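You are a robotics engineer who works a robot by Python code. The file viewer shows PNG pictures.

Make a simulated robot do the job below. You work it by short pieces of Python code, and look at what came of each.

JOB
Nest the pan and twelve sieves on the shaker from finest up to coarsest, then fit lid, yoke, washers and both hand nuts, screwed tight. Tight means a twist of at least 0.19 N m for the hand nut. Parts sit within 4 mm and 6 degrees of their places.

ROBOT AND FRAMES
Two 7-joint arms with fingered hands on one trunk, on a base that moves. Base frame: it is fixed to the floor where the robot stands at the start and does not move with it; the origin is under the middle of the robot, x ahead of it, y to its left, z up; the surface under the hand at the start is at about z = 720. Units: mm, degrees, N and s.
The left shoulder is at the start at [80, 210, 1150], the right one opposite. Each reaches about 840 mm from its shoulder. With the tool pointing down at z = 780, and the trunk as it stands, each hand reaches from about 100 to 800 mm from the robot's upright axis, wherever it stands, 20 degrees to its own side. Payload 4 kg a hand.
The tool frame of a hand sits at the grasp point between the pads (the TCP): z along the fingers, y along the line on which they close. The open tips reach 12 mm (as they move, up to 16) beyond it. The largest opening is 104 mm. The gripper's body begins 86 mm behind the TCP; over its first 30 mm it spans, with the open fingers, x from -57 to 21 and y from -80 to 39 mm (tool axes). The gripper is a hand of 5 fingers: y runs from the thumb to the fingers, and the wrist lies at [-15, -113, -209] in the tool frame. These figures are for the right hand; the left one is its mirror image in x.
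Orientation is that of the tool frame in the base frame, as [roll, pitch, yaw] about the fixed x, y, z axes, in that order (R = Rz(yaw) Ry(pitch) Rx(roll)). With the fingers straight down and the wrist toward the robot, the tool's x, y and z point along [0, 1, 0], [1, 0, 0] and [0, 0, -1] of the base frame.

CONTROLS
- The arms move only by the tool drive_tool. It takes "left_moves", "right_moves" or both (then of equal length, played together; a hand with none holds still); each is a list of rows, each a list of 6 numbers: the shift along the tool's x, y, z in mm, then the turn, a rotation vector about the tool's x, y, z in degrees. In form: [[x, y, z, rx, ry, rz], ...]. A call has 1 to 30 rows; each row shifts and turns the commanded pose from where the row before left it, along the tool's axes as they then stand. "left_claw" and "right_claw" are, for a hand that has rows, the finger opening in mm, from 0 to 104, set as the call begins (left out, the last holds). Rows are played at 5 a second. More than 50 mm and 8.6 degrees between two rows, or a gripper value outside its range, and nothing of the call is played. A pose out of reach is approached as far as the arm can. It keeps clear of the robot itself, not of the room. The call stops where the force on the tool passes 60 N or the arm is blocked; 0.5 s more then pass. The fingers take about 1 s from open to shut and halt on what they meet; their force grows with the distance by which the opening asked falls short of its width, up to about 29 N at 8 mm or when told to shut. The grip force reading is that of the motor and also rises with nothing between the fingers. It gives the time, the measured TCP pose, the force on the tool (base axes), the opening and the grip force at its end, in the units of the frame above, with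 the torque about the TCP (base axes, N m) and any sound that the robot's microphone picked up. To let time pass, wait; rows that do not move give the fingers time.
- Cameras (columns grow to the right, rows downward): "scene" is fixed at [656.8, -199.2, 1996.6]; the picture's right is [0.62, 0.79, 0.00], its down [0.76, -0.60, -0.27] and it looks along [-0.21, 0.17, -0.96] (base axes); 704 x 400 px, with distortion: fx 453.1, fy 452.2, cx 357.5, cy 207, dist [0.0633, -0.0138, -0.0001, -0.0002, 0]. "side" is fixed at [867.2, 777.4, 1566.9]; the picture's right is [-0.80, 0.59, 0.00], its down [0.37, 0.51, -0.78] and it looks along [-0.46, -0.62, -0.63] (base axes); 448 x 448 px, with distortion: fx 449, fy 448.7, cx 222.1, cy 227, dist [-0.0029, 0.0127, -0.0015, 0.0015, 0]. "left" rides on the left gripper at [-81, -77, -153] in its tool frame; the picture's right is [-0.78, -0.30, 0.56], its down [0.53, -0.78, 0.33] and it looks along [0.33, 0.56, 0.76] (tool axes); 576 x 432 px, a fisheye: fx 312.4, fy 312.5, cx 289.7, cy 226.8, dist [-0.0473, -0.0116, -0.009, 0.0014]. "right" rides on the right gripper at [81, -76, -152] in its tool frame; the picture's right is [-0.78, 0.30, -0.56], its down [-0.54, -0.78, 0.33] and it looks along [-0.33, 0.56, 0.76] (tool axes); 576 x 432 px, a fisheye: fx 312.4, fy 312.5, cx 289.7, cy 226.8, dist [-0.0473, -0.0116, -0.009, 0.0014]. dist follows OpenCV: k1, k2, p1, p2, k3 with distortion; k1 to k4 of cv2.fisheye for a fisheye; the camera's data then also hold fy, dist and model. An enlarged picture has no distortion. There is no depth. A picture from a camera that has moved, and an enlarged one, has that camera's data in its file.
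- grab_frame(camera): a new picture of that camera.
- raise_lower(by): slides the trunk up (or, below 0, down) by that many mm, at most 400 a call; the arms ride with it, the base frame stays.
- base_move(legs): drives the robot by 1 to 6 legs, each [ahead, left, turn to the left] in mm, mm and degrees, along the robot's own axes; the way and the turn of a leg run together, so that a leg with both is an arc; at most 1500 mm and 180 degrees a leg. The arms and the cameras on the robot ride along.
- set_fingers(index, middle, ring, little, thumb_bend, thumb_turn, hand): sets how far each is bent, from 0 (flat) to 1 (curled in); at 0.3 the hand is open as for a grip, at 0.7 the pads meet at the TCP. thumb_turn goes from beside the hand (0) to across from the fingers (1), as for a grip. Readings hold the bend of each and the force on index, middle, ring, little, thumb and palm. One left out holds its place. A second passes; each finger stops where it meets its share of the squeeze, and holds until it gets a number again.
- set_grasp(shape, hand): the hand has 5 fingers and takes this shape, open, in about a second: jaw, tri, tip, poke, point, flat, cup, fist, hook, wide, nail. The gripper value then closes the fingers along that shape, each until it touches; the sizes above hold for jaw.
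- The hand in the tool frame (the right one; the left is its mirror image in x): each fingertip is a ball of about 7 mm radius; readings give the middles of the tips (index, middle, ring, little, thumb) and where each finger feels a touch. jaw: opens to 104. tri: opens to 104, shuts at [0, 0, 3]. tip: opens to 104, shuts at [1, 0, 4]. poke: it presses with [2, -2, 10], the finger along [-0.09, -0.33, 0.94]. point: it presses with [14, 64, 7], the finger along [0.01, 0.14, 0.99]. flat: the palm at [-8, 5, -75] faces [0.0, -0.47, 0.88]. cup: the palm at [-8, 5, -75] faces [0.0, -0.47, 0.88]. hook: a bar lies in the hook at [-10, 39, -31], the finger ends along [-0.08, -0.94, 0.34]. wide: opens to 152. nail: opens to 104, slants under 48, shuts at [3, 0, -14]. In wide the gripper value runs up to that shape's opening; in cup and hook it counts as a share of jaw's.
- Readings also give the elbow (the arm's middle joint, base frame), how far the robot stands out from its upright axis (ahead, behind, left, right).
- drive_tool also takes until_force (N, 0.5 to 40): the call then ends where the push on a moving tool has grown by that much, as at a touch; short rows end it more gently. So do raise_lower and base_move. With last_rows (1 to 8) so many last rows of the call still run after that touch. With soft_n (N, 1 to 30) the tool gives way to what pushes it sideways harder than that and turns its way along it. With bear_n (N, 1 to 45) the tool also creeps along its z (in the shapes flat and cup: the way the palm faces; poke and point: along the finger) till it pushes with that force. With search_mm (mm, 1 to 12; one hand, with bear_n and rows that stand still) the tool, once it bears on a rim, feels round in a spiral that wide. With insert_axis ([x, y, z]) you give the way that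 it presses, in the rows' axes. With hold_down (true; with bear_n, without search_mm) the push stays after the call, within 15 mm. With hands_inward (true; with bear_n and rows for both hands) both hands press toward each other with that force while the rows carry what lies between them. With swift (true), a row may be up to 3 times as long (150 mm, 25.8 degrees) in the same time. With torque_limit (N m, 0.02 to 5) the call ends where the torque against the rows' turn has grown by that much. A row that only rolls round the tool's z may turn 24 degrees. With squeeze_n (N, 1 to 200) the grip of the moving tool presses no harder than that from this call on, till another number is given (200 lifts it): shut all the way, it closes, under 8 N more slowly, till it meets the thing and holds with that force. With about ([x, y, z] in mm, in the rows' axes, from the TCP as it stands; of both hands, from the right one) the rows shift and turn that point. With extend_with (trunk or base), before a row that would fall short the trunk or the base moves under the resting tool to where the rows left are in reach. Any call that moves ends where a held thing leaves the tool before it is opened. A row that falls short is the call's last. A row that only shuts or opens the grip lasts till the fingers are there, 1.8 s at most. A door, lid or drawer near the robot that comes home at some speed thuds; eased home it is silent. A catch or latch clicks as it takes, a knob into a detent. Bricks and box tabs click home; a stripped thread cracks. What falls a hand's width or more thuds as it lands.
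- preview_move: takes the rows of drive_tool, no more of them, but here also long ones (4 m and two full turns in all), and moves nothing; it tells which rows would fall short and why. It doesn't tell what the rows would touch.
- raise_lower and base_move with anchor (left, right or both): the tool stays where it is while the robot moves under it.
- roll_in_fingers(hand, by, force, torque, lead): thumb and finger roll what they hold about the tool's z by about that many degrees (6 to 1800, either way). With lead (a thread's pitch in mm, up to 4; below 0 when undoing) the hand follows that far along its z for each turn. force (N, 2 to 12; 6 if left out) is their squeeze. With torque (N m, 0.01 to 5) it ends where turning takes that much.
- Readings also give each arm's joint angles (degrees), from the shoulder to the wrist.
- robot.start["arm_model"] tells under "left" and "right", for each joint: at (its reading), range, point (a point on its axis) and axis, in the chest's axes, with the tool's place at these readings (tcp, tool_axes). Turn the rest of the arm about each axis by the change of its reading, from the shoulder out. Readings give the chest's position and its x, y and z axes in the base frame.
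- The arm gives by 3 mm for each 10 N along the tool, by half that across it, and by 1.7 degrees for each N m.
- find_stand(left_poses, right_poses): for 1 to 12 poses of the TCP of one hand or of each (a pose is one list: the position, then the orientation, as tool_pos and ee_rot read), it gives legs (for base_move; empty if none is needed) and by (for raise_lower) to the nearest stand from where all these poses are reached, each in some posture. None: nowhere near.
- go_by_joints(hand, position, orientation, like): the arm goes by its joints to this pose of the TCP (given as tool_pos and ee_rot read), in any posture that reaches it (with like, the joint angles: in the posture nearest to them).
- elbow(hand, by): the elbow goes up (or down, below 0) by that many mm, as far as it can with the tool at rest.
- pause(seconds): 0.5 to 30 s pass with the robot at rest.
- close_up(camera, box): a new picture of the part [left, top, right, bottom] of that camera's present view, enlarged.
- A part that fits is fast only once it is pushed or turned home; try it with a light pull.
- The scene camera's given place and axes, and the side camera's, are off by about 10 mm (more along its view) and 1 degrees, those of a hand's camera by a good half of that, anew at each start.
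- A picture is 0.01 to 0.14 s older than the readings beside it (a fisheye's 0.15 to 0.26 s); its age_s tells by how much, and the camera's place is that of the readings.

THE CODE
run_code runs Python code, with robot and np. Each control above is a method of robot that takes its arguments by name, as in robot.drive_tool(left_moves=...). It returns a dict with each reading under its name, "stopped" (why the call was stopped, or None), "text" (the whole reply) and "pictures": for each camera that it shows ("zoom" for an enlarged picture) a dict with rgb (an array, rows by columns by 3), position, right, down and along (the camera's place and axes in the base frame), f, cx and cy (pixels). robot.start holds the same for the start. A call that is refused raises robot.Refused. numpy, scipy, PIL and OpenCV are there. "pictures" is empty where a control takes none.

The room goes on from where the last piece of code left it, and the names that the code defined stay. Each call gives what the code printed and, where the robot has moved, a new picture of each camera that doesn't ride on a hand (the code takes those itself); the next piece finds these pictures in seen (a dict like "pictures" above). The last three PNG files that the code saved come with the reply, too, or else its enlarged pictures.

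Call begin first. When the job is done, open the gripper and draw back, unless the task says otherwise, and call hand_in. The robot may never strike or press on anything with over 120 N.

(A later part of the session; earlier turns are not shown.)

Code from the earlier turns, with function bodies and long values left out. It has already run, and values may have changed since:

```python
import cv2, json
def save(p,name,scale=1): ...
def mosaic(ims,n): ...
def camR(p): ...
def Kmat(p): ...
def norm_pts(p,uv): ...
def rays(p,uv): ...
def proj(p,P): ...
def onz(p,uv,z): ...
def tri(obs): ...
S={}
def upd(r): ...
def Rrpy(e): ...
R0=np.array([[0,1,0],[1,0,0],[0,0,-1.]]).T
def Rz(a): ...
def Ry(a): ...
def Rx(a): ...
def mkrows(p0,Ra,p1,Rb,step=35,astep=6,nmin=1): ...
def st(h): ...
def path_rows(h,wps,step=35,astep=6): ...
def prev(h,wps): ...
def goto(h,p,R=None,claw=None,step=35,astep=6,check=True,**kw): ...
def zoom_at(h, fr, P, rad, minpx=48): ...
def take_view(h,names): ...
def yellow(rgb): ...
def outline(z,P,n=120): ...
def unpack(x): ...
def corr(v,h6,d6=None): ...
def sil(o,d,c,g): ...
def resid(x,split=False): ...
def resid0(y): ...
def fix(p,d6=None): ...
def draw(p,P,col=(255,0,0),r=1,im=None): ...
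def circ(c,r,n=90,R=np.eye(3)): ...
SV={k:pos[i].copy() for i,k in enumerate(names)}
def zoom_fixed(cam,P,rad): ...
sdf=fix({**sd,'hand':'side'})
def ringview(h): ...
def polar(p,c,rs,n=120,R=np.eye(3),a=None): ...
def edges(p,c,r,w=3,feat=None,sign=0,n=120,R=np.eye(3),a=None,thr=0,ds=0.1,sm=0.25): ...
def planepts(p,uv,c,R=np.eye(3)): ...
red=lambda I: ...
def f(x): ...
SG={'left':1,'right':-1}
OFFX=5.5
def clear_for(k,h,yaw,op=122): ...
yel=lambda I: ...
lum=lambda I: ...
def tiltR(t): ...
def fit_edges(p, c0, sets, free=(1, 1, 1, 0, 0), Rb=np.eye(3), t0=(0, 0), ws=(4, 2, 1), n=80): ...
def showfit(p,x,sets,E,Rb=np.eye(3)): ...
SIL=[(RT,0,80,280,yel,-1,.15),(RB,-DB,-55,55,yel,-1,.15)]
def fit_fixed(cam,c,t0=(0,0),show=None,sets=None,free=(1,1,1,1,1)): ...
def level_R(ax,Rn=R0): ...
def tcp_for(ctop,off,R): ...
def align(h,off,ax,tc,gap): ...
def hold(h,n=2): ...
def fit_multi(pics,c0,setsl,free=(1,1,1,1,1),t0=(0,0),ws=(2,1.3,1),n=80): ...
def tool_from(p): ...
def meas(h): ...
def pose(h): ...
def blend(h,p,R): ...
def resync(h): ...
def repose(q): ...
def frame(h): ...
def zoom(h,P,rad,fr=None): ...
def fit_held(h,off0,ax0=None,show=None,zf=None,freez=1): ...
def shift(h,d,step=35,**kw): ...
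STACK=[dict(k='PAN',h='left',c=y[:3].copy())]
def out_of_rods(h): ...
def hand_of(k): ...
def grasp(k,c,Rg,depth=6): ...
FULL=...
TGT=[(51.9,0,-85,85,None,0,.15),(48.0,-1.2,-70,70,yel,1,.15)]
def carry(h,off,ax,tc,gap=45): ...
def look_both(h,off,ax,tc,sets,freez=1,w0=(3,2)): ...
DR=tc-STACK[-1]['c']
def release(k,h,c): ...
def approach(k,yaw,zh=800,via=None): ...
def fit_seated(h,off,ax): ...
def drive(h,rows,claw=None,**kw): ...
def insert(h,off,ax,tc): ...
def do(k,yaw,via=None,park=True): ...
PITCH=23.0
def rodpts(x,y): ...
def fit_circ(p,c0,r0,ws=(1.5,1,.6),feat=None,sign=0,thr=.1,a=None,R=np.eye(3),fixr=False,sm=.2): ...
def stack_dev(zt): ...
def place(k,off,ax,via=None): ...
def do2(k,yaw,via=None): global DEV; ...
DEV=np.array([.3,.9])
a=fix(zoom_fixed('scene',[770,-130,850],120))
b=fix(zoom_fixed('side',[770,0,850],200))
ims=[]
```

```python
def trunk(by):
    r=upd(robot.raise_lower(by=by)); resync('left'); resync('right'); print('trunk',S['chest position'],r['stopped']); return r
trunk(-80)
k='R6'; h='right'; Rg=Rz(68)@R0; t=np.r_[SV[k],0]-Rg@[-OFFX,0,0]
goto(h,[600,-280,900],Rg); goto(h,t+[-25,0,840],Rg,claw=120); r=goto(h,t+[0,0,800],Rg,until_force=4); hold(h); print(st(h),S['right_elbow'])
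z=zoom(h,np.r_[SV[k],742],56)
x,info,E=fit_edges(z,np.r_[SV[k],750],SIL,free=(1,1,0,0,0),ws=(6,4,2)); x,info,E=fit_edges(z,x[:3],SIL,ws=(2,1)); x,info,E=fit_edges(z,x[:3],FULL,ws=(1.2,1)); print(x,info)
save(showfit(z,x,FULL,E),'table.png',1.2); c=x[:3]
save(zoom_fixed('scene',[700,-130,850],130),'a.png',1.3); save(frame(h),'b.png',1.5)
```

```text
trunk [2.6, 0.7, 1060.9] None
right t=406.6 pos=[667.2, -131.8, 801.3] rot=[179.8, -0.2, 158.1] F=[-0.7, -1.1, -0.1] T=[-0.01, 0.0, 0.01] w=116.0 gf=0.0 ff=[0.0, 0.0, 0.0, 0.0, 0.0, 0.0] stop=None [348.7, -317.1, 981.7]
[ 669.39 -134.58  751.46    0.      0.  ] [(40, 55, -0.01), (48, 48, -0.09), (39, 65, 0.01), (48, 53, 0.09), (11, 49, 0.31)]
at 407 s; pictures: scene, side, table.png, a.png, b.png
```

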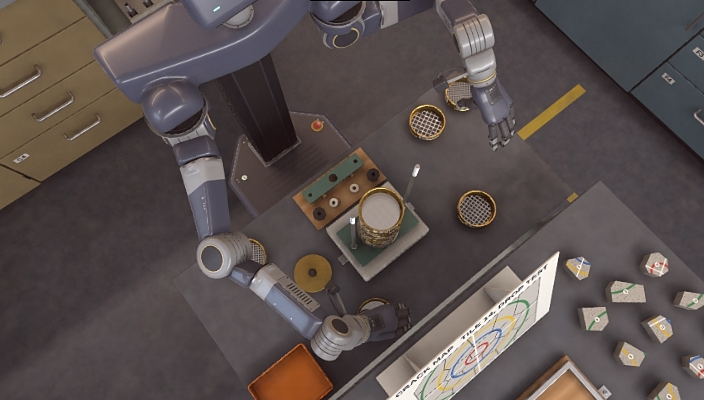

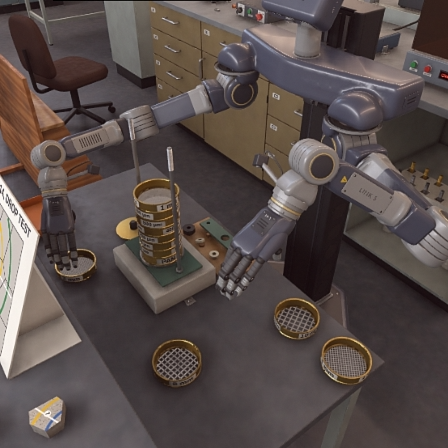

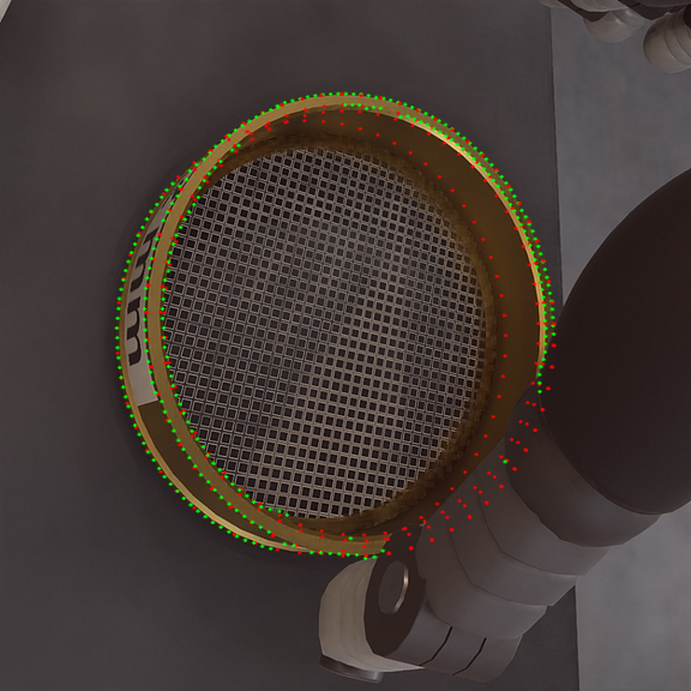

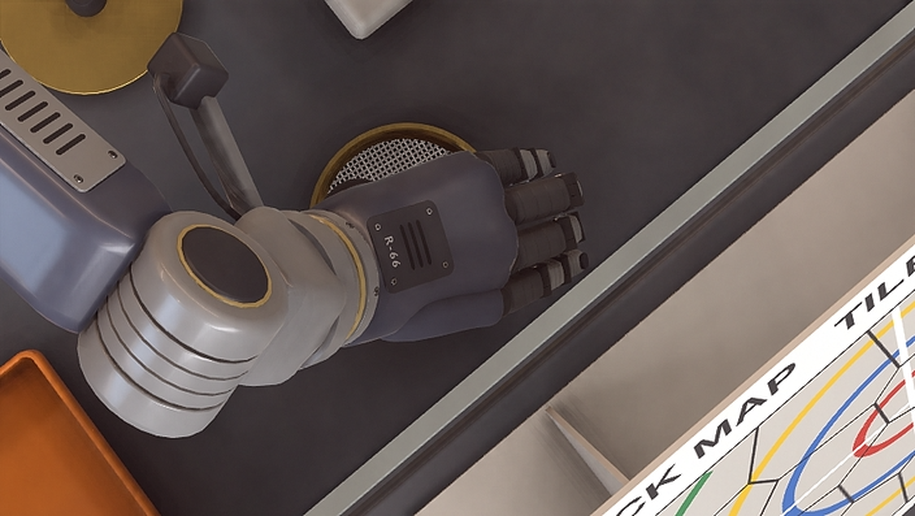

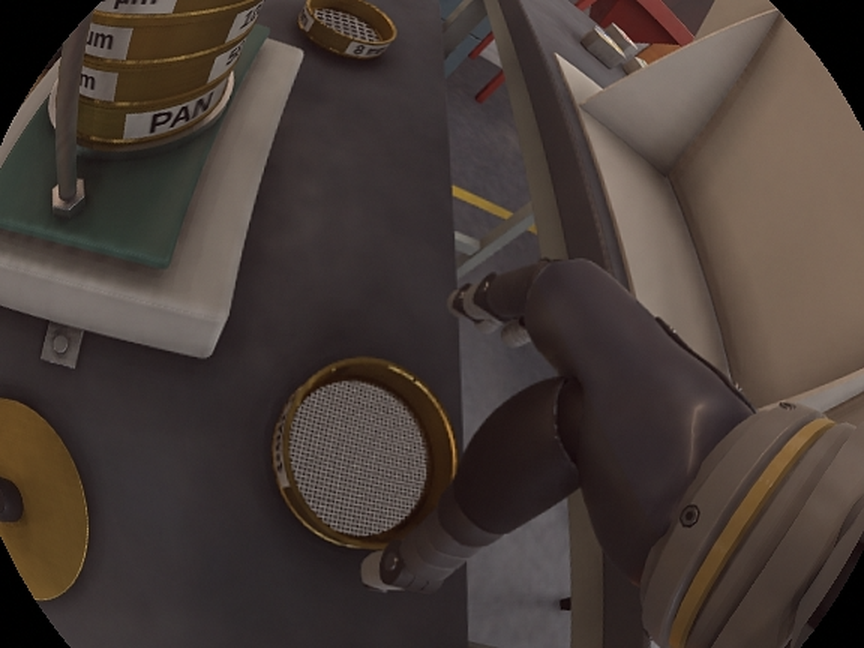

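```python
import inspect,os
def place(k,off,ax,via=None):
    h=hand_of(k); tc=STACK[-1]['c']+(DR if h=='right' else 0)
    if via is not None:
        p,R=pose(h); goto(h,[p[0],p[1],860],R); goto(h,[via[0],via[1],900],R)
    carry(h,off,ax,tc,gap=40)
    off,ax,t1,t2=look_both(h,off,ax,tc,TGT)
    assert np.linalg.norm(t1-tc)<3.5 and abs(t2[2]-tc[2])<3.5,'target doubtful'
    t=t1+0.5*(t2-t1)
    align(h,off,ax,t,PITCH+6+16); hold(h)
    off,ax,t1,t2=look_both(h,off,ax,t,TGT)
    assert np.linalg.norm(t1-t)<1.8,'target moved'
    t=(t1+t)/2; t[:2]+=np.clip(-DEV*.5,-.7,.7)+([.2,0] if h=='left' else [-.3,-.1])
    globals().update(cur=(k,h,off,ax,t))
    c,a=insert(h,off,ax,t)
    if abs(c[2]-t[2]-PITCH)<1.9 and np.degrees(np.linalg.norm(a[:2]))<2: release(k,h,c); return True
    print('NOT SEATED'); return False
off,ax=grasp('R6',c,Rg)
goto('right',[635,-160,830],Rg); goto('right',[600,-280,860],Rg)
trunk(85)
ok=place('R6',off,ax)
if ok:
    out_of_rods('right'); goto('right',[470,-330,1050],R0)
    DEV,info=stack_dev(826.5+23.05*(len(STACK)-1)); print('DEV',DEV,info); os.remove('held.png'); os.remove('tgt.png')
```

```text
right t=410.1 pos=[664.7, -133.1, 743.7] rot=[-179.7, 0.3, 158.0] F=[-0.5, -0.6, 0.6] T=[-0.12, 0.05, -0.03] w=96.8 gf=13.7 ff=[8.4, 3.7, 2.2, 0.0, 15.3, 0.0] stop=None [[4.5, 47.7, 0.6], [-12.0, 48.4, 4.6], [-25.7, 43.9, -0.2], None, [-0.6, -53.7, -3.5]]
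held [-5.76 -0.92 -5.1 ] [-1.34 -2.1 ] [(32, 47, -0.1), (45, 45, -0.02), (29, 58, 0.14), (32, 35, 0.1), (36, 39, 0.02)] [8.7, 4.3, 2.2, 0.0, 14.4, 0.1]
trunk [3.3, 1.3, 1148.0] None
Traceback (most recent call last):
  File "code54", line 22, in <module>
    ok=place('R6',off,ax)
  File "code54", line 7, in place
    carry(h,off,ax,tc,gap=40)
    ~~~~~^^^^^^^^^^^^^^^^^^^^
  File "code34", line 9, in carry
    goto(h,tcp_for([tc[0],tc[1],1200],off,Rl),Rl,step=40); print('over',S[h+'_elbow'])
    ~~~~^^^^^^^^^^^^^^^^^^^^^^^^^^^^^^^^^^^^^^^^^^^^^^^^^
  File "code8", line 8, in goto
    if not t.startswith('every row'): raise RuntimeError(t)
                                      ^^^^^^^^^^^^^^^^^^^^^
RuntimeError: right hand would fall short: row 2, 3, 4, 5, 6, 7, 8, 9 (row 2: the arm would meet the robot's body; short by 30.0 mm and 0.0 degrees; another posture of the arm reaches the last pose; with extend_with the robot looks for a place from which the rows are in reach)
right fingertips at the last pose, as now bent (base frame): [[544.0, 27.0, 1188.0], [545.0, 10.0, 1189.0], [541.0, -6.0, 1193.0], [539.0, -22.0, 1209.0], [431.0, 21.0, 1196.0]]
at 420 s; pictures: scene, side, held.png
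```

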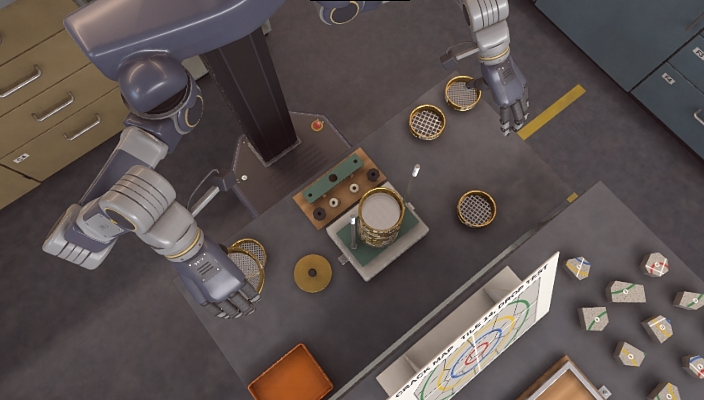

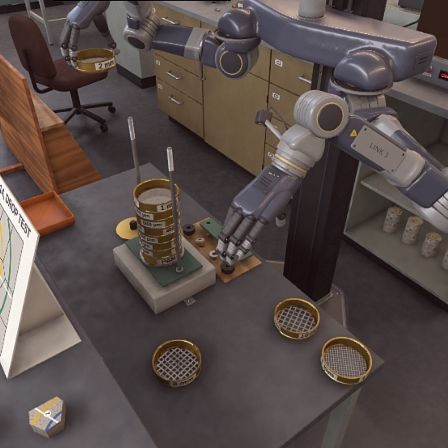

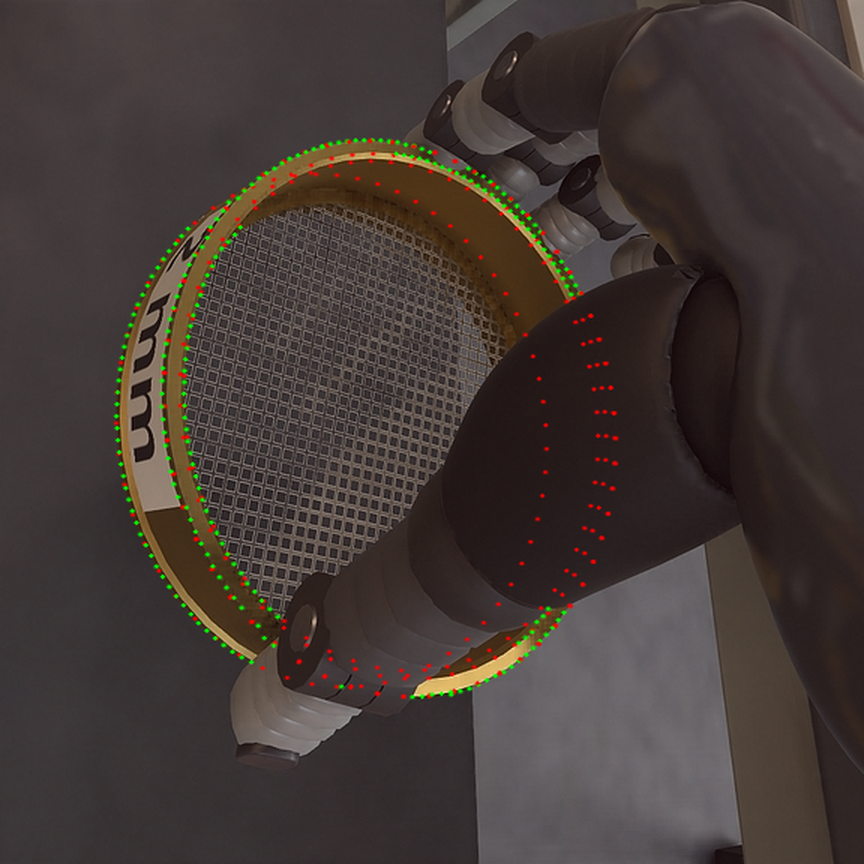

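```python
print(S['right_joint angles'],S['right_elbow'],S['chest position'],pose('right')[0])
tc=STACK[-1]['c']+DR; Rl=level_R(ax)
print(prev('right',[(tcp_for([tc[0],tc[1],1200],off,Rl),Rl)]))
r=upd(robot.elbow(hand='right',by=50)); print(r['stopped'],S['right_joint angles'],S['right_elbow'],S['chest position']); resync('right')
rows=mkrows(*pose('right'),tcp_for([tc[0],tc[1],1200],off,Rl),Rl,40)
print(robot.preview_move(right_moves=rows)['text'])
```

```text
[57.0, 100.1, -38.4, 91.3, 79.3, -112.8, 29.5] [231.4, -465.8, 1182.6] [3.5, 0.1, 1146.0] [ 459.71 -299.18 1195.23]
right hand would fall short: row 1, 2, 3 (row 1: the arm would meet the robot's body; short by 65.0 mm and 0.0 degrees; another posture of the arm reaches the last pose; with extend_with the robot looks for a place from which the rows are in reach)
right fingertips at the last pose, as now bent (base frame): [[544.0, 27.0, 1189.0], [545.0, 10.0, 1189.0], [541.0, -6.0, 1194.0], [539.0, -21.0, 1209.0], [431.0, 22.0, 1196.0]]
None [57.0, 100.1, -38.3, 91.5, 79.4, -112.9, 29.6] [231.4, -465.8, 1182.6] [3.6, -0.0, 1146.0]
right hand would fall short: row 2, 3, 4, 5, 6, 7, 8 (row 2: the arm would meet the robot's body; short by 37.0 mm and 0.0 degrees; another posture of the arm reaches the last pose; with extend_with the robot looks for a place from which the rows are in reach)
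right fingertips at the last pose, as now bent (base frame): [[545.0, 25.0, 1189.0], [546.0, 8.0, 1189.0], [542.0, -8.0, 1194.0], [541.0, -24.0, 1209.0], [432.0, 20.0, 1196.0]]
at 420 s; pictures: scene, side
```

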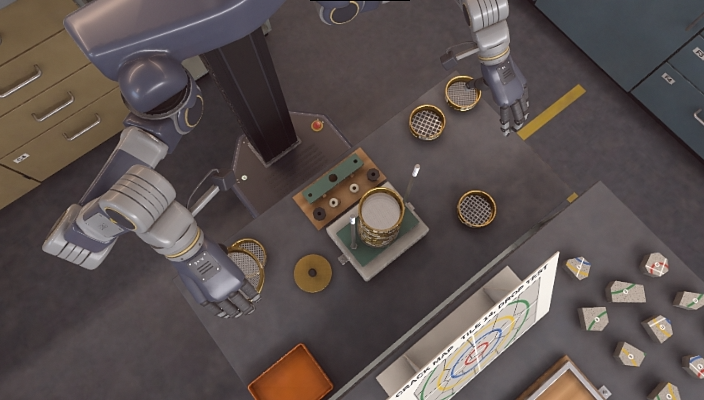

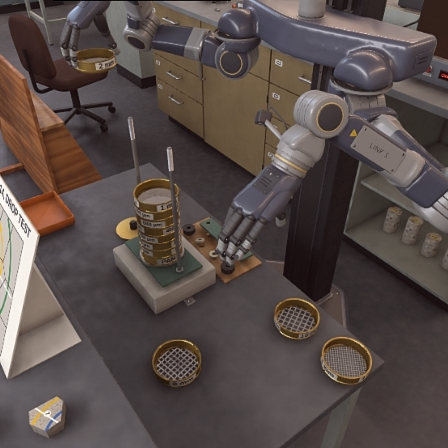

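```python
trunk(100)
goto('right',[460,-300,1195],Rl); print(S['right_joint angles'],S['right_elbow'],S['chest position'])
rows=mkrows(*pose('right'),tcp_for([tc[0],tc[1],1200],off,Rl),Rl,40)
t=robot.preview_move(right_moves=rows)['text']; print(t)
def carry(h,off,ax,tc,gap=45):
    s=SG[h]; p,R=pose(h); Rl=level_R(ax)
    if p[2]<1190:
        if p[2]<895: goto(h,[p[0],p[1],900],R)
        goto(h,[470,s*300,1190],Rl,step=40)
    goto(h,tcp_for([tc[0],tc[1],1195],off,Rl),Rl,step=40); print('over',S[h+'_elbow'],S[h+'_joint angles'])
    zt=tc[2]+PITCH+6+gap
    r=goto(h,tcp_for([tc[0],tc[1],zt],off,Rl),Rl,step=25); assert not r['stopped']
    hold(h); print(st(h),S[h+'_elbow'])
if t.startswith('every'):
    ok=place('R6',off,ax)
    if ok:
        out_of_rods('right'); goto('right',[470,-330,1050],R0)
        DEV,info=stack_dev(826.5+23.05*(len(STACK)-1)); print('DEV',DEV,info); os.remove('held.png'); os.remove('tgt.png')
```

```text
trunk [2.8, -0.1, 1245.4] None
[67.8, 92.1, -54.1, 105.8, 79.3, -96.6, 33.9] [175.8, -494.3, 1246.4] [3.1, -0.1, 1246.9]
every row is in reach
right fingertips at the last pose, as now bent (base frame): [[544.0, 27.0, 1190.0], [545.0, 10.0, 1190.0], [541.0, -6.0, 1195.0], [539.0, -21.0, 1210.0], [431.0, 21.0, 1197.0]]
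over [361.8, -276.7, 1324.0] [10.0, 106.3, -73.4, 87.3, 70.7, -100.1, 73.1]
right t=428.3 pos=[490.5, 20.7, 1052.8] rot=[-178.1, 1.2, 90.0] F=[-0.2, -0.1, -0.8] T=[0.0, 0.03, -0.01] w=95.2 gf=14.7 ff=[8.1, 3.8, 1.8, 0.0, 12.2, 0.0] stop=None [370.7, -288.9, 1257.2]
held [-5.8  -1.42 -4.01] [-1.09 -2.46] [(36, 45, -0.1), (36, 38, 0.0), (46, 60, 0.09), (33, 35, 0.09), (31, 41, -0.0)] -> [ 489.61   14.84 1056.88] [-0.51  0.14]
target [488.85  16.24 988.28] [(36, 66, -0.08), (34, 46, 0.01)] | free z [489.35  15.88 986.11] [(47, 68, 0.01), (33, 48, -0.02)]
held [-5.82 -1.49 -4.05] [-1.33 -2.53] [(37, 43, -0.07), (38, 39, 0.01), (33, 57, -0.09), (32, 35, 0.12), (34, 41, 0.08)] -> [ 490.02   15.71 1032.82] [-0.06 -0.36]
target [489.67  15.74 987.19] [(32, 50, 0.08), (40, 47, -0.04)] | free z [489.05  16.47 990.28] [(31, 53, -0.01), (40, 48, -0.03)]
STOPPED stopped in row 11 (right hand): the force on the tool changed by as much as was asked; the commanded pose now lies on the row's line, as far along as the tool got
after insert: top over target [-1.09  0.11 23.87] tilt [-0.18 -0.18] by old offset [-0.21 -0.16 23.16] [(29, 40, -0.02), (26, 62, -0.16), (28, 32, 0.02), (35, 46, 0.03)] [0.19, 0.55, -0.36] True
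R6 placed [ 489.74   15.92 1011.48   -0.04   -0.24] [(77, 78, 0.01), (52, 68, -0.03), (63, 63, -0.01), (33, 45, -0.02)] left frame [ 487.34   14.9  1011.52] step [-0.85  0.86 23.45] from axis [-2.36  1.  ]
DEV [-1.82 -0.67] [(61, 71, -0.11), (39, 65, -0.05), (33, 67, 0.3), (31, 43, 0.11)]
at 445 s; pictures: scene, side, placed.png
```

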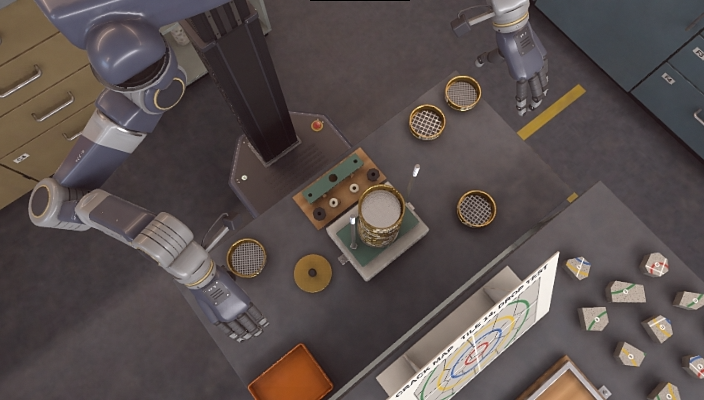

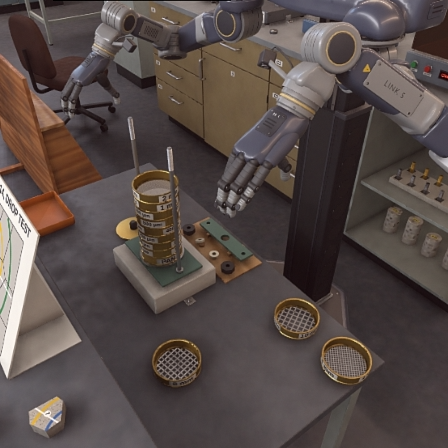

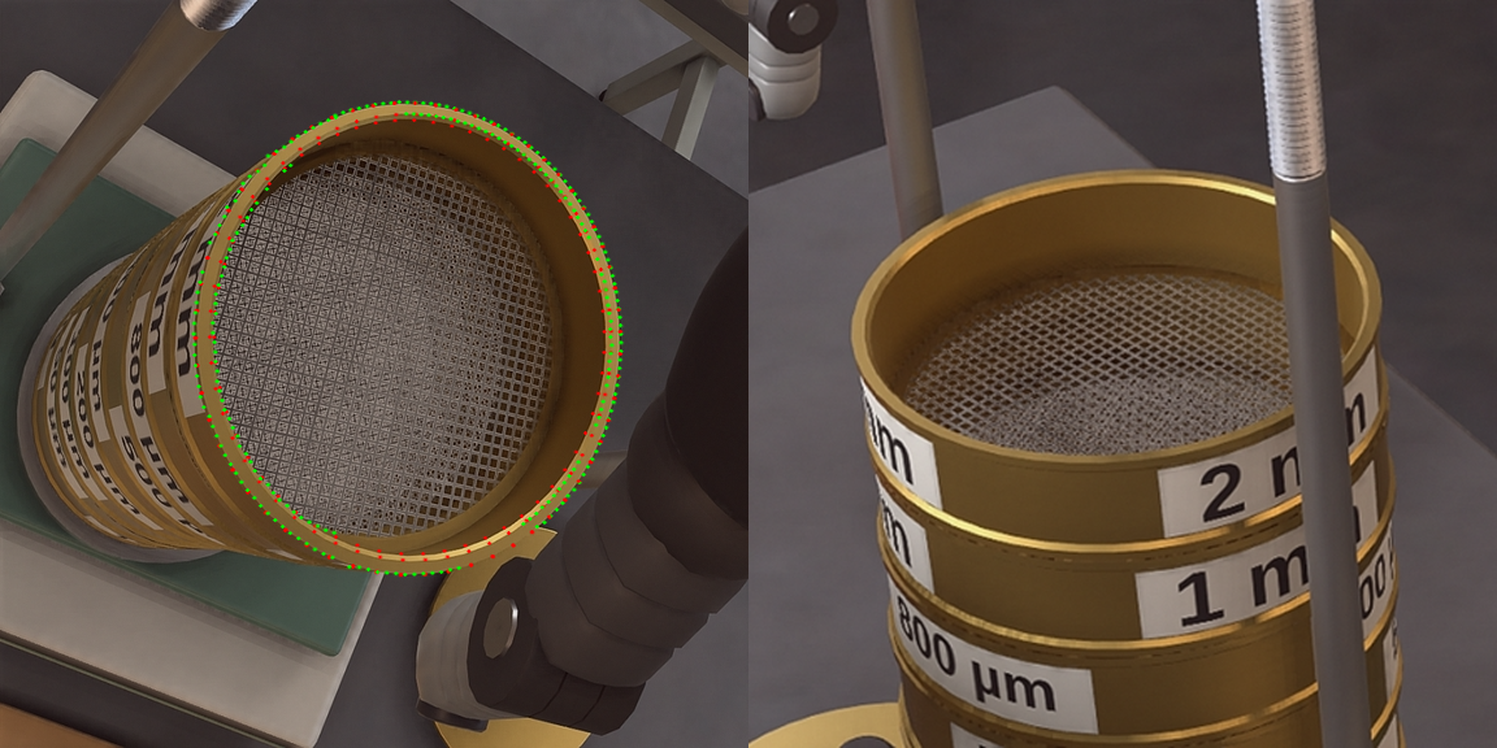

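```python
def place(k,off,ax,via=None):
    h=hand_of(k); tc=STACK[-1]['c']+(DR if h=='right' else 0)
    if via is not None:
        p,R=pose(h); goto(h,[p[0],p[1],860],R); goto(h,[via[0],via[1],900],R)
    carry(h,off,ax,tc,gap=40)
    off,ax,t1,t2=look_both(h,off,ax,tc,TGT)
    assert np.linalg.norm(t1-tc)<3.5 and abs(t2[2]-tc[2])<3.5,'target doubtful'
    t=t1+0.3*(t2-t1)
    align(h,off,ax,t,PITCH+6+16); hold(h)
    off,ax,t1,t2=look_both(h,off,ax,t,TGT)
    assert np.linalg.norm(t1-t)<1.8,'target moved'
    t=.7*t1+.3*t; t[:2]+=np.clip(-DEV*.6,-1,1)
    globals().update(cur=(k,h,off,ax,t))
    c,a=insert(h,off,ax,t)
    if abs(c[2]-t[2]-PITCH)<1.9 and np.degrees(np.linalg.norm(a[:2]))<2: release(k,h,c); return True
    print('NOT SEATED'); return False
Rg=R0; t=np.r_[SV['L3'],0]-Rg@[OFFX,0,0]
tx=prev('left',[([400,430,920],Rg),(t+[0,0,860],Rg),(t+[0,0,743],Rg),(t+[0,0,860],Rg),([400,430,900],Rg),([470,300,1190],R0),([490,10,1190],R0)]).split('\n')[0]; print(tx)
if tx.startswith('every'): do2('L3',0,via=(400,430))
```

```text
every row is in reach
L3 on table [319.2  485.4  749.88] [(82, 83, 0.0), (48, 48, -0.0), (46, 69, -0.0), (51, 55, 0.0), (12, 50, 0.4)] elbow [64.3, 233.1, 941.3] clear 86.93757362338737
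left t=453.2 pos=[320.0, 479.3, 745.2] rot=[-180.0, 0.1, 90.1] F=[-1.2, 0.4, 4.2] T=[-0.02, 0.03, -0.01] w=97.4 gf=14.0 ff=[6.9, 5.7, 1.7, 0.0, 14.2, 0.1] stop=None [[-6.2, 50.5, -3.2], [9.8, 51.7, 4.1], [26.7, 47.6, 1.1], None, [0.7, -51.3, -3.5]]
held [ 5.52  0.35 -3.99] [-2.21 -1.32] [(22, 33, -0.01), (44, 44, -0.09), (54, 55, 0.1), (35, 37, 0.01), (33, 45, 0.0)] [6.7, 6.1, 1.8, 0.1, 13.3, 0.0]
over [356.4, 313.8, 1300.1] [17.3, 102.7, -67.1, 94.2, 69.2, -100.9, 72.8]
left t=464.0 pos=[486.9, 8.4, 1076.6] rot=[-178.8, 2.2, 89.9] F=[0.3, 0.3, -0.8] T=[-0.01, 0.03, -0.02] w=96.7 gf=13.9 ff=[5.6, 5.8, 2.0, 0.1, 12.4, 0.0] stop=None [355.2, 329.7, 1241.8]
held [ 5.88  0.05 -3.41] [-3.78 -1.16] [(22, 29, -0.06), (33, 33, -0.09), (47, 53, 0.11), (29, 33, -0.0), (33, 40, -0.09)] -> [ 487.14   14.89 1080.25] [ 0.06 -1.54]
target [ 485.74   14.56 1011.52] [(44, 64, -0.07), (33, 41, -0.02)] | free z [ 486.37   14.86 1009.04] [(48, 68, 0.0), (33, 42, -0.01)]
held [ 5.87  0.13 -3.36] [-3.76 -1.19] [(22, 33, -0.02), (27, 29, -0.09), (49, 54, 0.11), (32, 36, 0.01), (34, 44, -0.08)] -> [ 486.21   14.61 1055.79] [-0.13 -0.04]
target [ 486.5    14.54 1010.78] [(42, 58, 0.01), (38, 43, 0.01)] | free z [ 486.93   14.84 1008.91] [(35, 58, -0.01), (39, 43, 0.01)]
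STOPPED stopped in row 11 (left hand): the force on the tool changed by as much as was asked; the commanded pose now lies on the row's line, as far along as the tool got
after insert: top over target [-0.36 -0.22 22.47] tilt [-0.2  -0.05] by old offset [ 0.21 -0.13 21.54] [(29, 35, 0.0), (52, 61, 0.02), (29, 33, 0.0), (35, 43, 0.01)] [0.12, 0.2, 0.68] True
L3 placed [ 486.39   14.54 1033.02    0.52   -0.47] [(83, 87, 0.0), (57, 71, -0.01), (68, 68, -0.0), (33, 41, -0.01)] left frame [ 486.19   14.32 1033.84] step [-1.15 -0.58 22.32] from axis [-3.51  0.42]
DEV [-3.11 -0.06] [(57, 63, -0.1), (39, 67, 0.13), (61, 68, 0.09), (18, 47, 0.28)]
at 482 s; pictures: scene, side, sum.png
```

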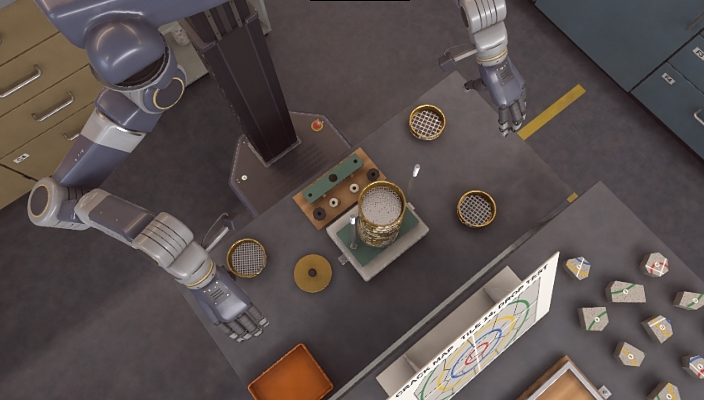

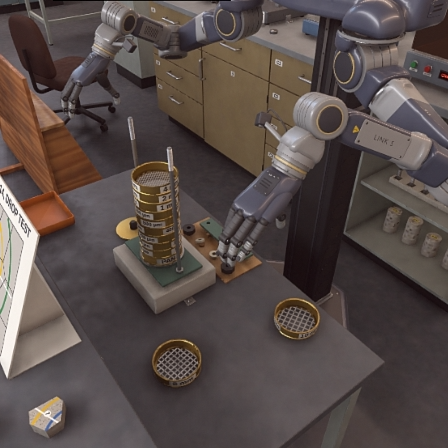

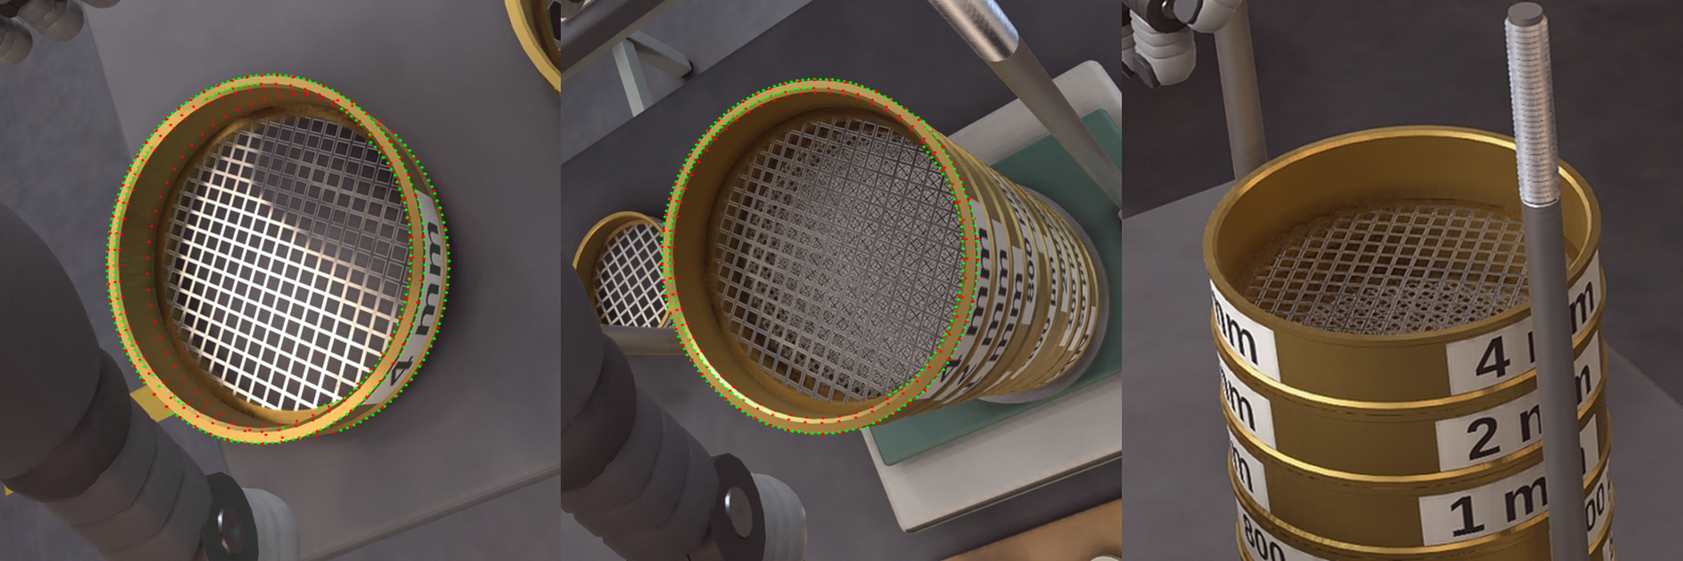

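```python
def side_ref():
    zr=fix(zoom_fixed('side',np.r_[492,15,815],70))
    xr,info,E=fit_edges(zr,[492,15,804],[(55.7,0,-100,100,red,-1,.1)],free=(1,1,0,0,0),ws=(4,3,2,1)); print('ring',xr,info)
    T=[]
    for y_ in(-66,97):
        z=fix(zoom_fixed('side',[494,y_,1130],45)); best=None
        for dx in(-3,0,3):
            for dy in(-3,0,3):
                try: q=fit_circ(z,[494+dx,y_+dy,1133],4.3,ws=(2,1,.6),fixr=True)
                except Exception: continue
                if best is None or q[2][0]>best[2][0]: best=q
        T.append(best[0]); print(best); ims.append(draw(z,circ(best[0],4.3,24),r=.8))
    return xr[:2],(T[0]+T[1])[:2]/2
ims=[]; sA,sB=side_ref()
def side_axis(z): k=(z-804)/(1133-804); return sA*(1-k)+sB*k
def profile(zmax):
    cam=sdf['position']; d=cam[:2]-sA; d/=np.linalg.norm(d); lat=np.array([-d[1],d[0]])
    rows=[]; ss=np.arange(-60,60,.125)
    for z0 in np.arange(800,zmax,60):
        zz=fix(zoom_fixed('side',np.r_[side_axis(z0+30),z0+30],68)); zs_=np.arange(z0,z0+60,.25)
        P=np.array([np.c_[side_axis(z)+d*3.2+ss[:,None]*lat,np.full(len(ss),z)] for z in zs_])
        uv=proj(zz,P.reshape(-1,3)).reshape(len(zs_),len(ss),2).astype(np.float32)
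        rows.append(cv2.remap(zz['rgb'],uv[...,0],uv[...,1],cv2.INTER_CUBIC))
    im=np.vstack(rows)[::-1].copy()
    for s in(-52,52): j=int((s+60)*8); im[::2,j]=(255,0,0)
    return im,lat
im,lat=profile(1045); print('lateral direction (to the right)',lat)
save(im,'a.png',1.3); save(np.hstack(ims),'b.png')
```

```text
ring [493.    16.08 804.     0.     0.  ] [(71, 72, 0.07)]
(array([ 492.46,  -69.99, 1133.  ]), 4.3, (38, 53))
(array([ 491.53,   93.45, 1133.  ]), 4.3, (37, 51))
lateral direction (to the right) [-0.9   0.45]
at 482 s; pictures: a.png, b.png
```

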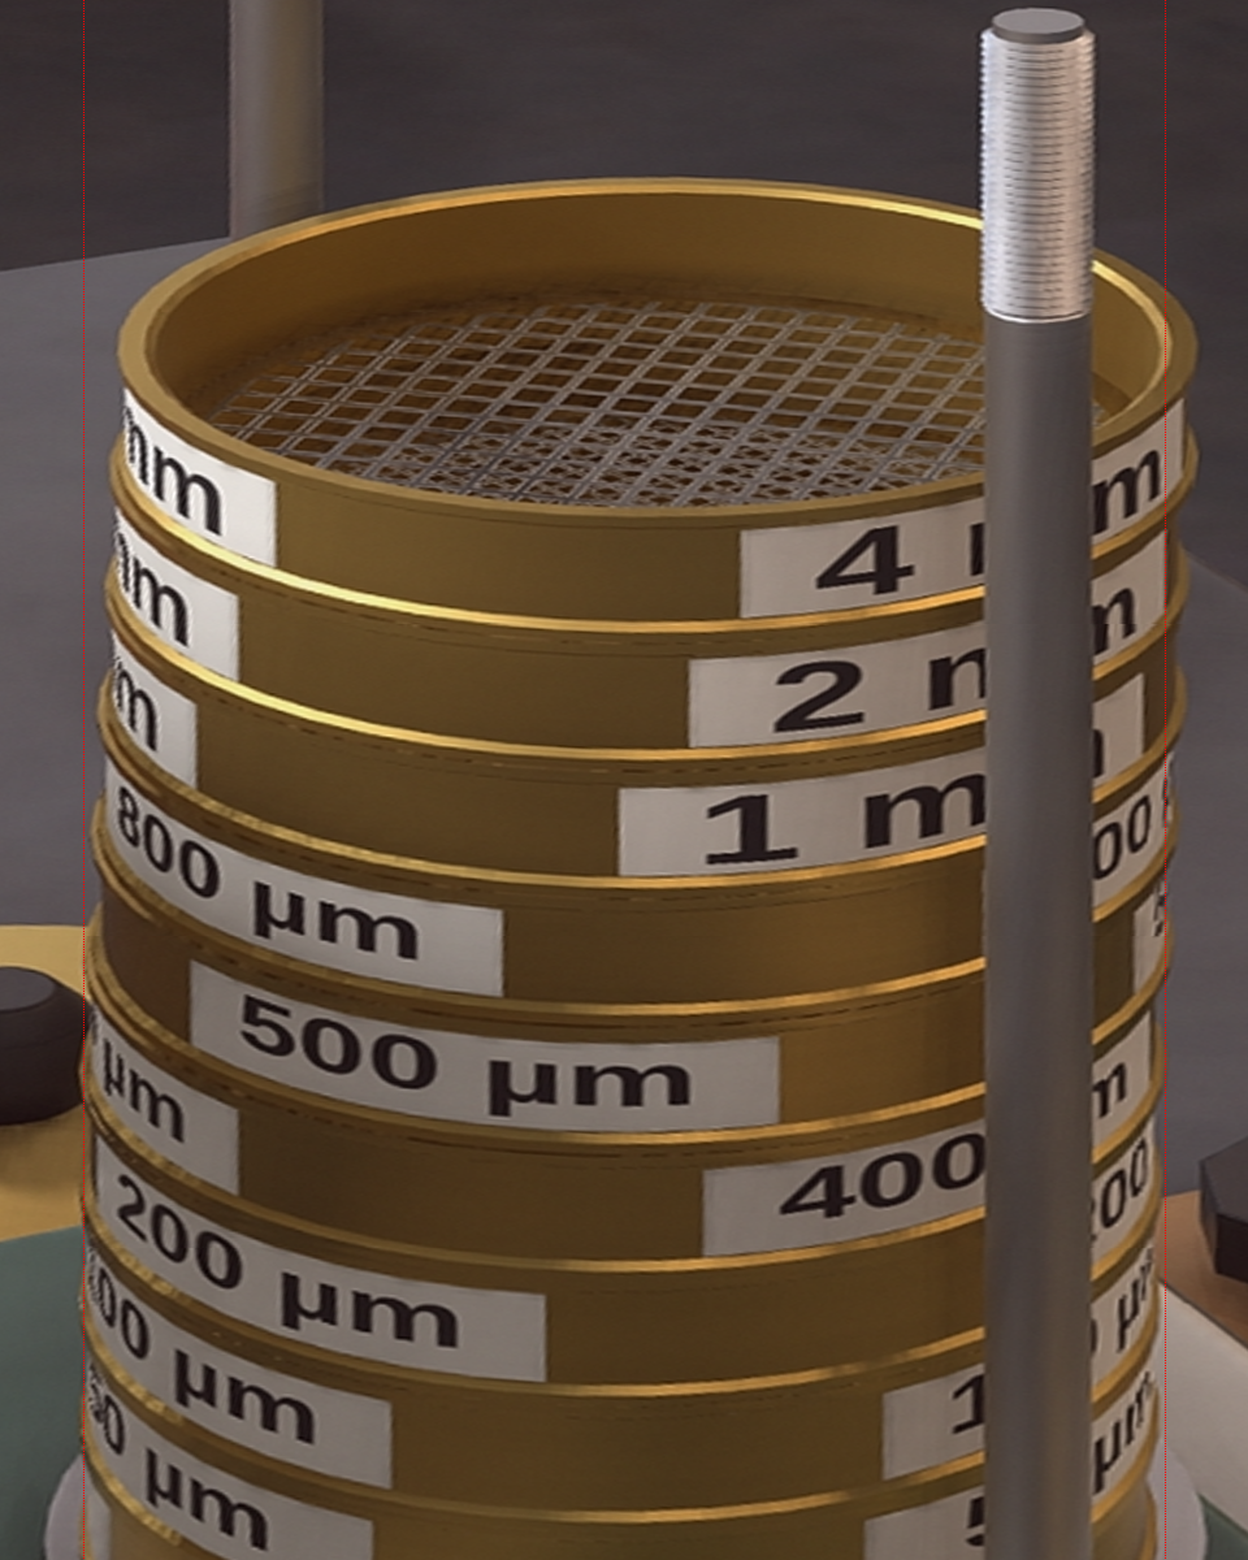

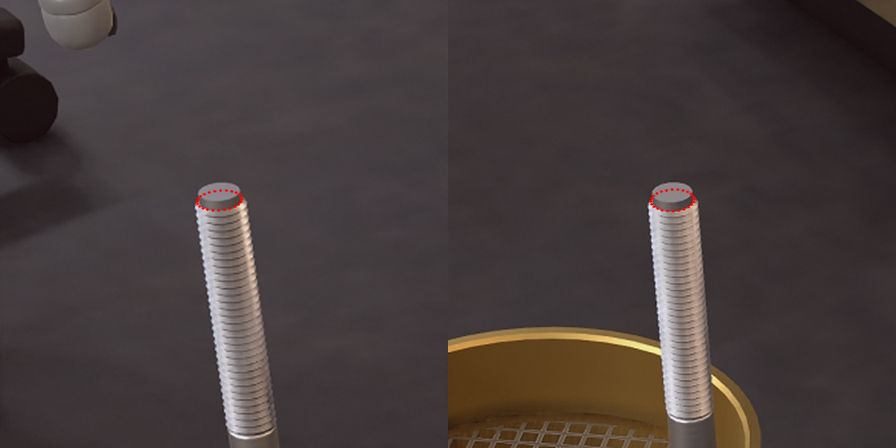

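```python
_release0=release
def release(k,h,c):
    y0,_=fit_seated(h,*cur[2:4])
    d=np.r_[np.clip(-DEV*.8+[.4,0],-3,3),0]
    if np.linalg.norm(d)>.5: shift(h,d,step=.6); hold(h)
    y1,_=fit_seated(h,*cur[2:4]); print('slid by',d,'seen',y1[:3]-y0[:3],y1[3:],S[h+'_mean force'])
    drive(h,[[0]*6]*3,80,squeeze_n=3); y2,_=fit_seated(h,*cur[2:4]); print('eased',y2[:3]-y1[:3],S[h+'_finger forces'])
    _release0(k,h,c+d); print('moved in opening',STACK[-1]['c']+(DR if h=='right' else 0)-y2[:3])
DEV=np.array([-3.1,0.2])
Rg=Rz(10)@R0; t=np.r_[SV['R2'],0]-Rg@[-OFFX,0,0]
tx=prev('right',[([400,-330,920],Rg),(t+[0,0,860],Rg),(t+[0,0,743],Rg),(t+[0,0,860],Rg),([400,-330,900],Rg),([470,-300,1190],R0),([490,20,1190],R0)]).split('\n')[0]; print(tx)
if tx.startswith('every'):
    do2('R2',10,via=(400,-330)); im,lat=profile(1090); save(im,'a.png',.8)
```

```text
every row is in reach
R2 on table [ 326.55 -309.85  751.33] [(51, 52, -0.0), (48, 48, -0.01), (37, 65, -0.0), (41, 46, -0.0), (28, 48, 0.29)] elbow [-14.2, -478.5, 1144.8] clear 60.41887921305148
right t=489.8 pos=[326.0, -303.3, 745.2] rot=[-180.0, -0.2, 99.8] F=[-0.7, 1.1, 3.3] T=[-0.03, 0.08, -0.02] w=99.3 gf=13.7 ff=[8.5, 3.0, 2.4, 0.1, 14.3, 0.1] stop=None [[4.7, 47.6, -3.7], [-9.7, 50.2, 4.0], [-25.0, 47.3, 0.4], None, [0.0, -52.3, -4.0]]
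held [-6.55  0.58 -4.96] [-0.97 -1.09] [(36, 43, -0.0), (42, 42, -0.09), (31, 60, 0.11), (25, 30, 0.09), (36, 37, -0.01)] [8.6, 2.9, 2.5, 0.0, 13.1, 0.1]
over [364.4, -282.8, 1331.9] [10.3, 106.1, -74.4, 89.6, 69.9, -99.2, 75.3]
right t=500.9 pos=[488.5, 21.2, 1096.5] rot=[-179.1, 1.1, 90.2] F=[-0.1, 0.4, -1.2] T=[-0.01, 0.03, -0.02] w=97.1 gf=14.0 ff=[7.7, 3.3, 2.5, 0.0, 12.6, 0.0] stop=None [369.1, -292.3, 1281.8]
held [-7.03  0.78 -4.32] [-1.89 -1.64] [(38, 43, 0.01), (35, 36, -0.0), (44, 68, 0.09), (28, 32, 0.0), (31, 35, -0.02)] -> [ 489.13   14.39 1101.31] [-0.72 -0.81]
target [ 488.74   16.38 1034.05] [(41, 64, -0.06), (33, 51, -0.03)] | free z [ 489.24   15.96 1031.84] [(54, 65, 0.07), (33, 48, -0.1)]
held [-7.02  0.82 -4.25] [-1.86 -1.63] [(38, 44, 0.01), (36, 36, -0.1), (44, 68, 0.09), (24, 32, 0.02), (34, 38, -0.01)] -> [ 488.58   16.32 1078.75] [ 0.22 -0.19]
target [ 489.59   16.33 1033.39] [(45, 62, -0.0), (36, 46, -0.0)] | free z [ 489.97   15.75 1031.35] [(50, 60, 0.04), (34, 46, -0.07)]
STOPPED stopped in row 11 (right hand): the force on the tool changed by as much as was asked; the commanded pose now lies on the row's line, as far along as the tool got
after insert: top over target [ 0.02 -0.25 22.64] tilt [-0.   -0.39] by old offset [ 0.17 -0.28 22.51] [(36, 43, -0.0), (35, 67, 0.02), (25, 29, 0.1), (33, 38, 0.0)] [-0.43, 0.09, 0.22] True
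slid by [ 2.88 -0.16  0.  ] seen [ 1.9   0.36 -0.06] [-0.01 -0.48] [-1.52, 0.44, 2.01]
eased [-0.5  -0.63  0.15] [2.0, 0.7, 0.9, 0.0, 3.2, 0.0]
R2 placed [ 489.9    14.98 1057.77   -0.05   -0.55] [(79, 84, 0.0), (48, 67, -0.01), (52, 52, -0.0), (41, 46, -0.06)] left frame [ 487.51   14.05 1058.03] step [ 1.32 -0.27 24.2 ] from axis [-2.19  0.15]
moved in opening [-1.93 -0.5   2.12]
DEV [-0.96 -0.84] [(57, 63, -0.12), (44, 62, 0.09), (67, 68, 0.11), (24, 46, 0.19)]
at 518 s; pictures: scene, side, sum.png, a.png
```

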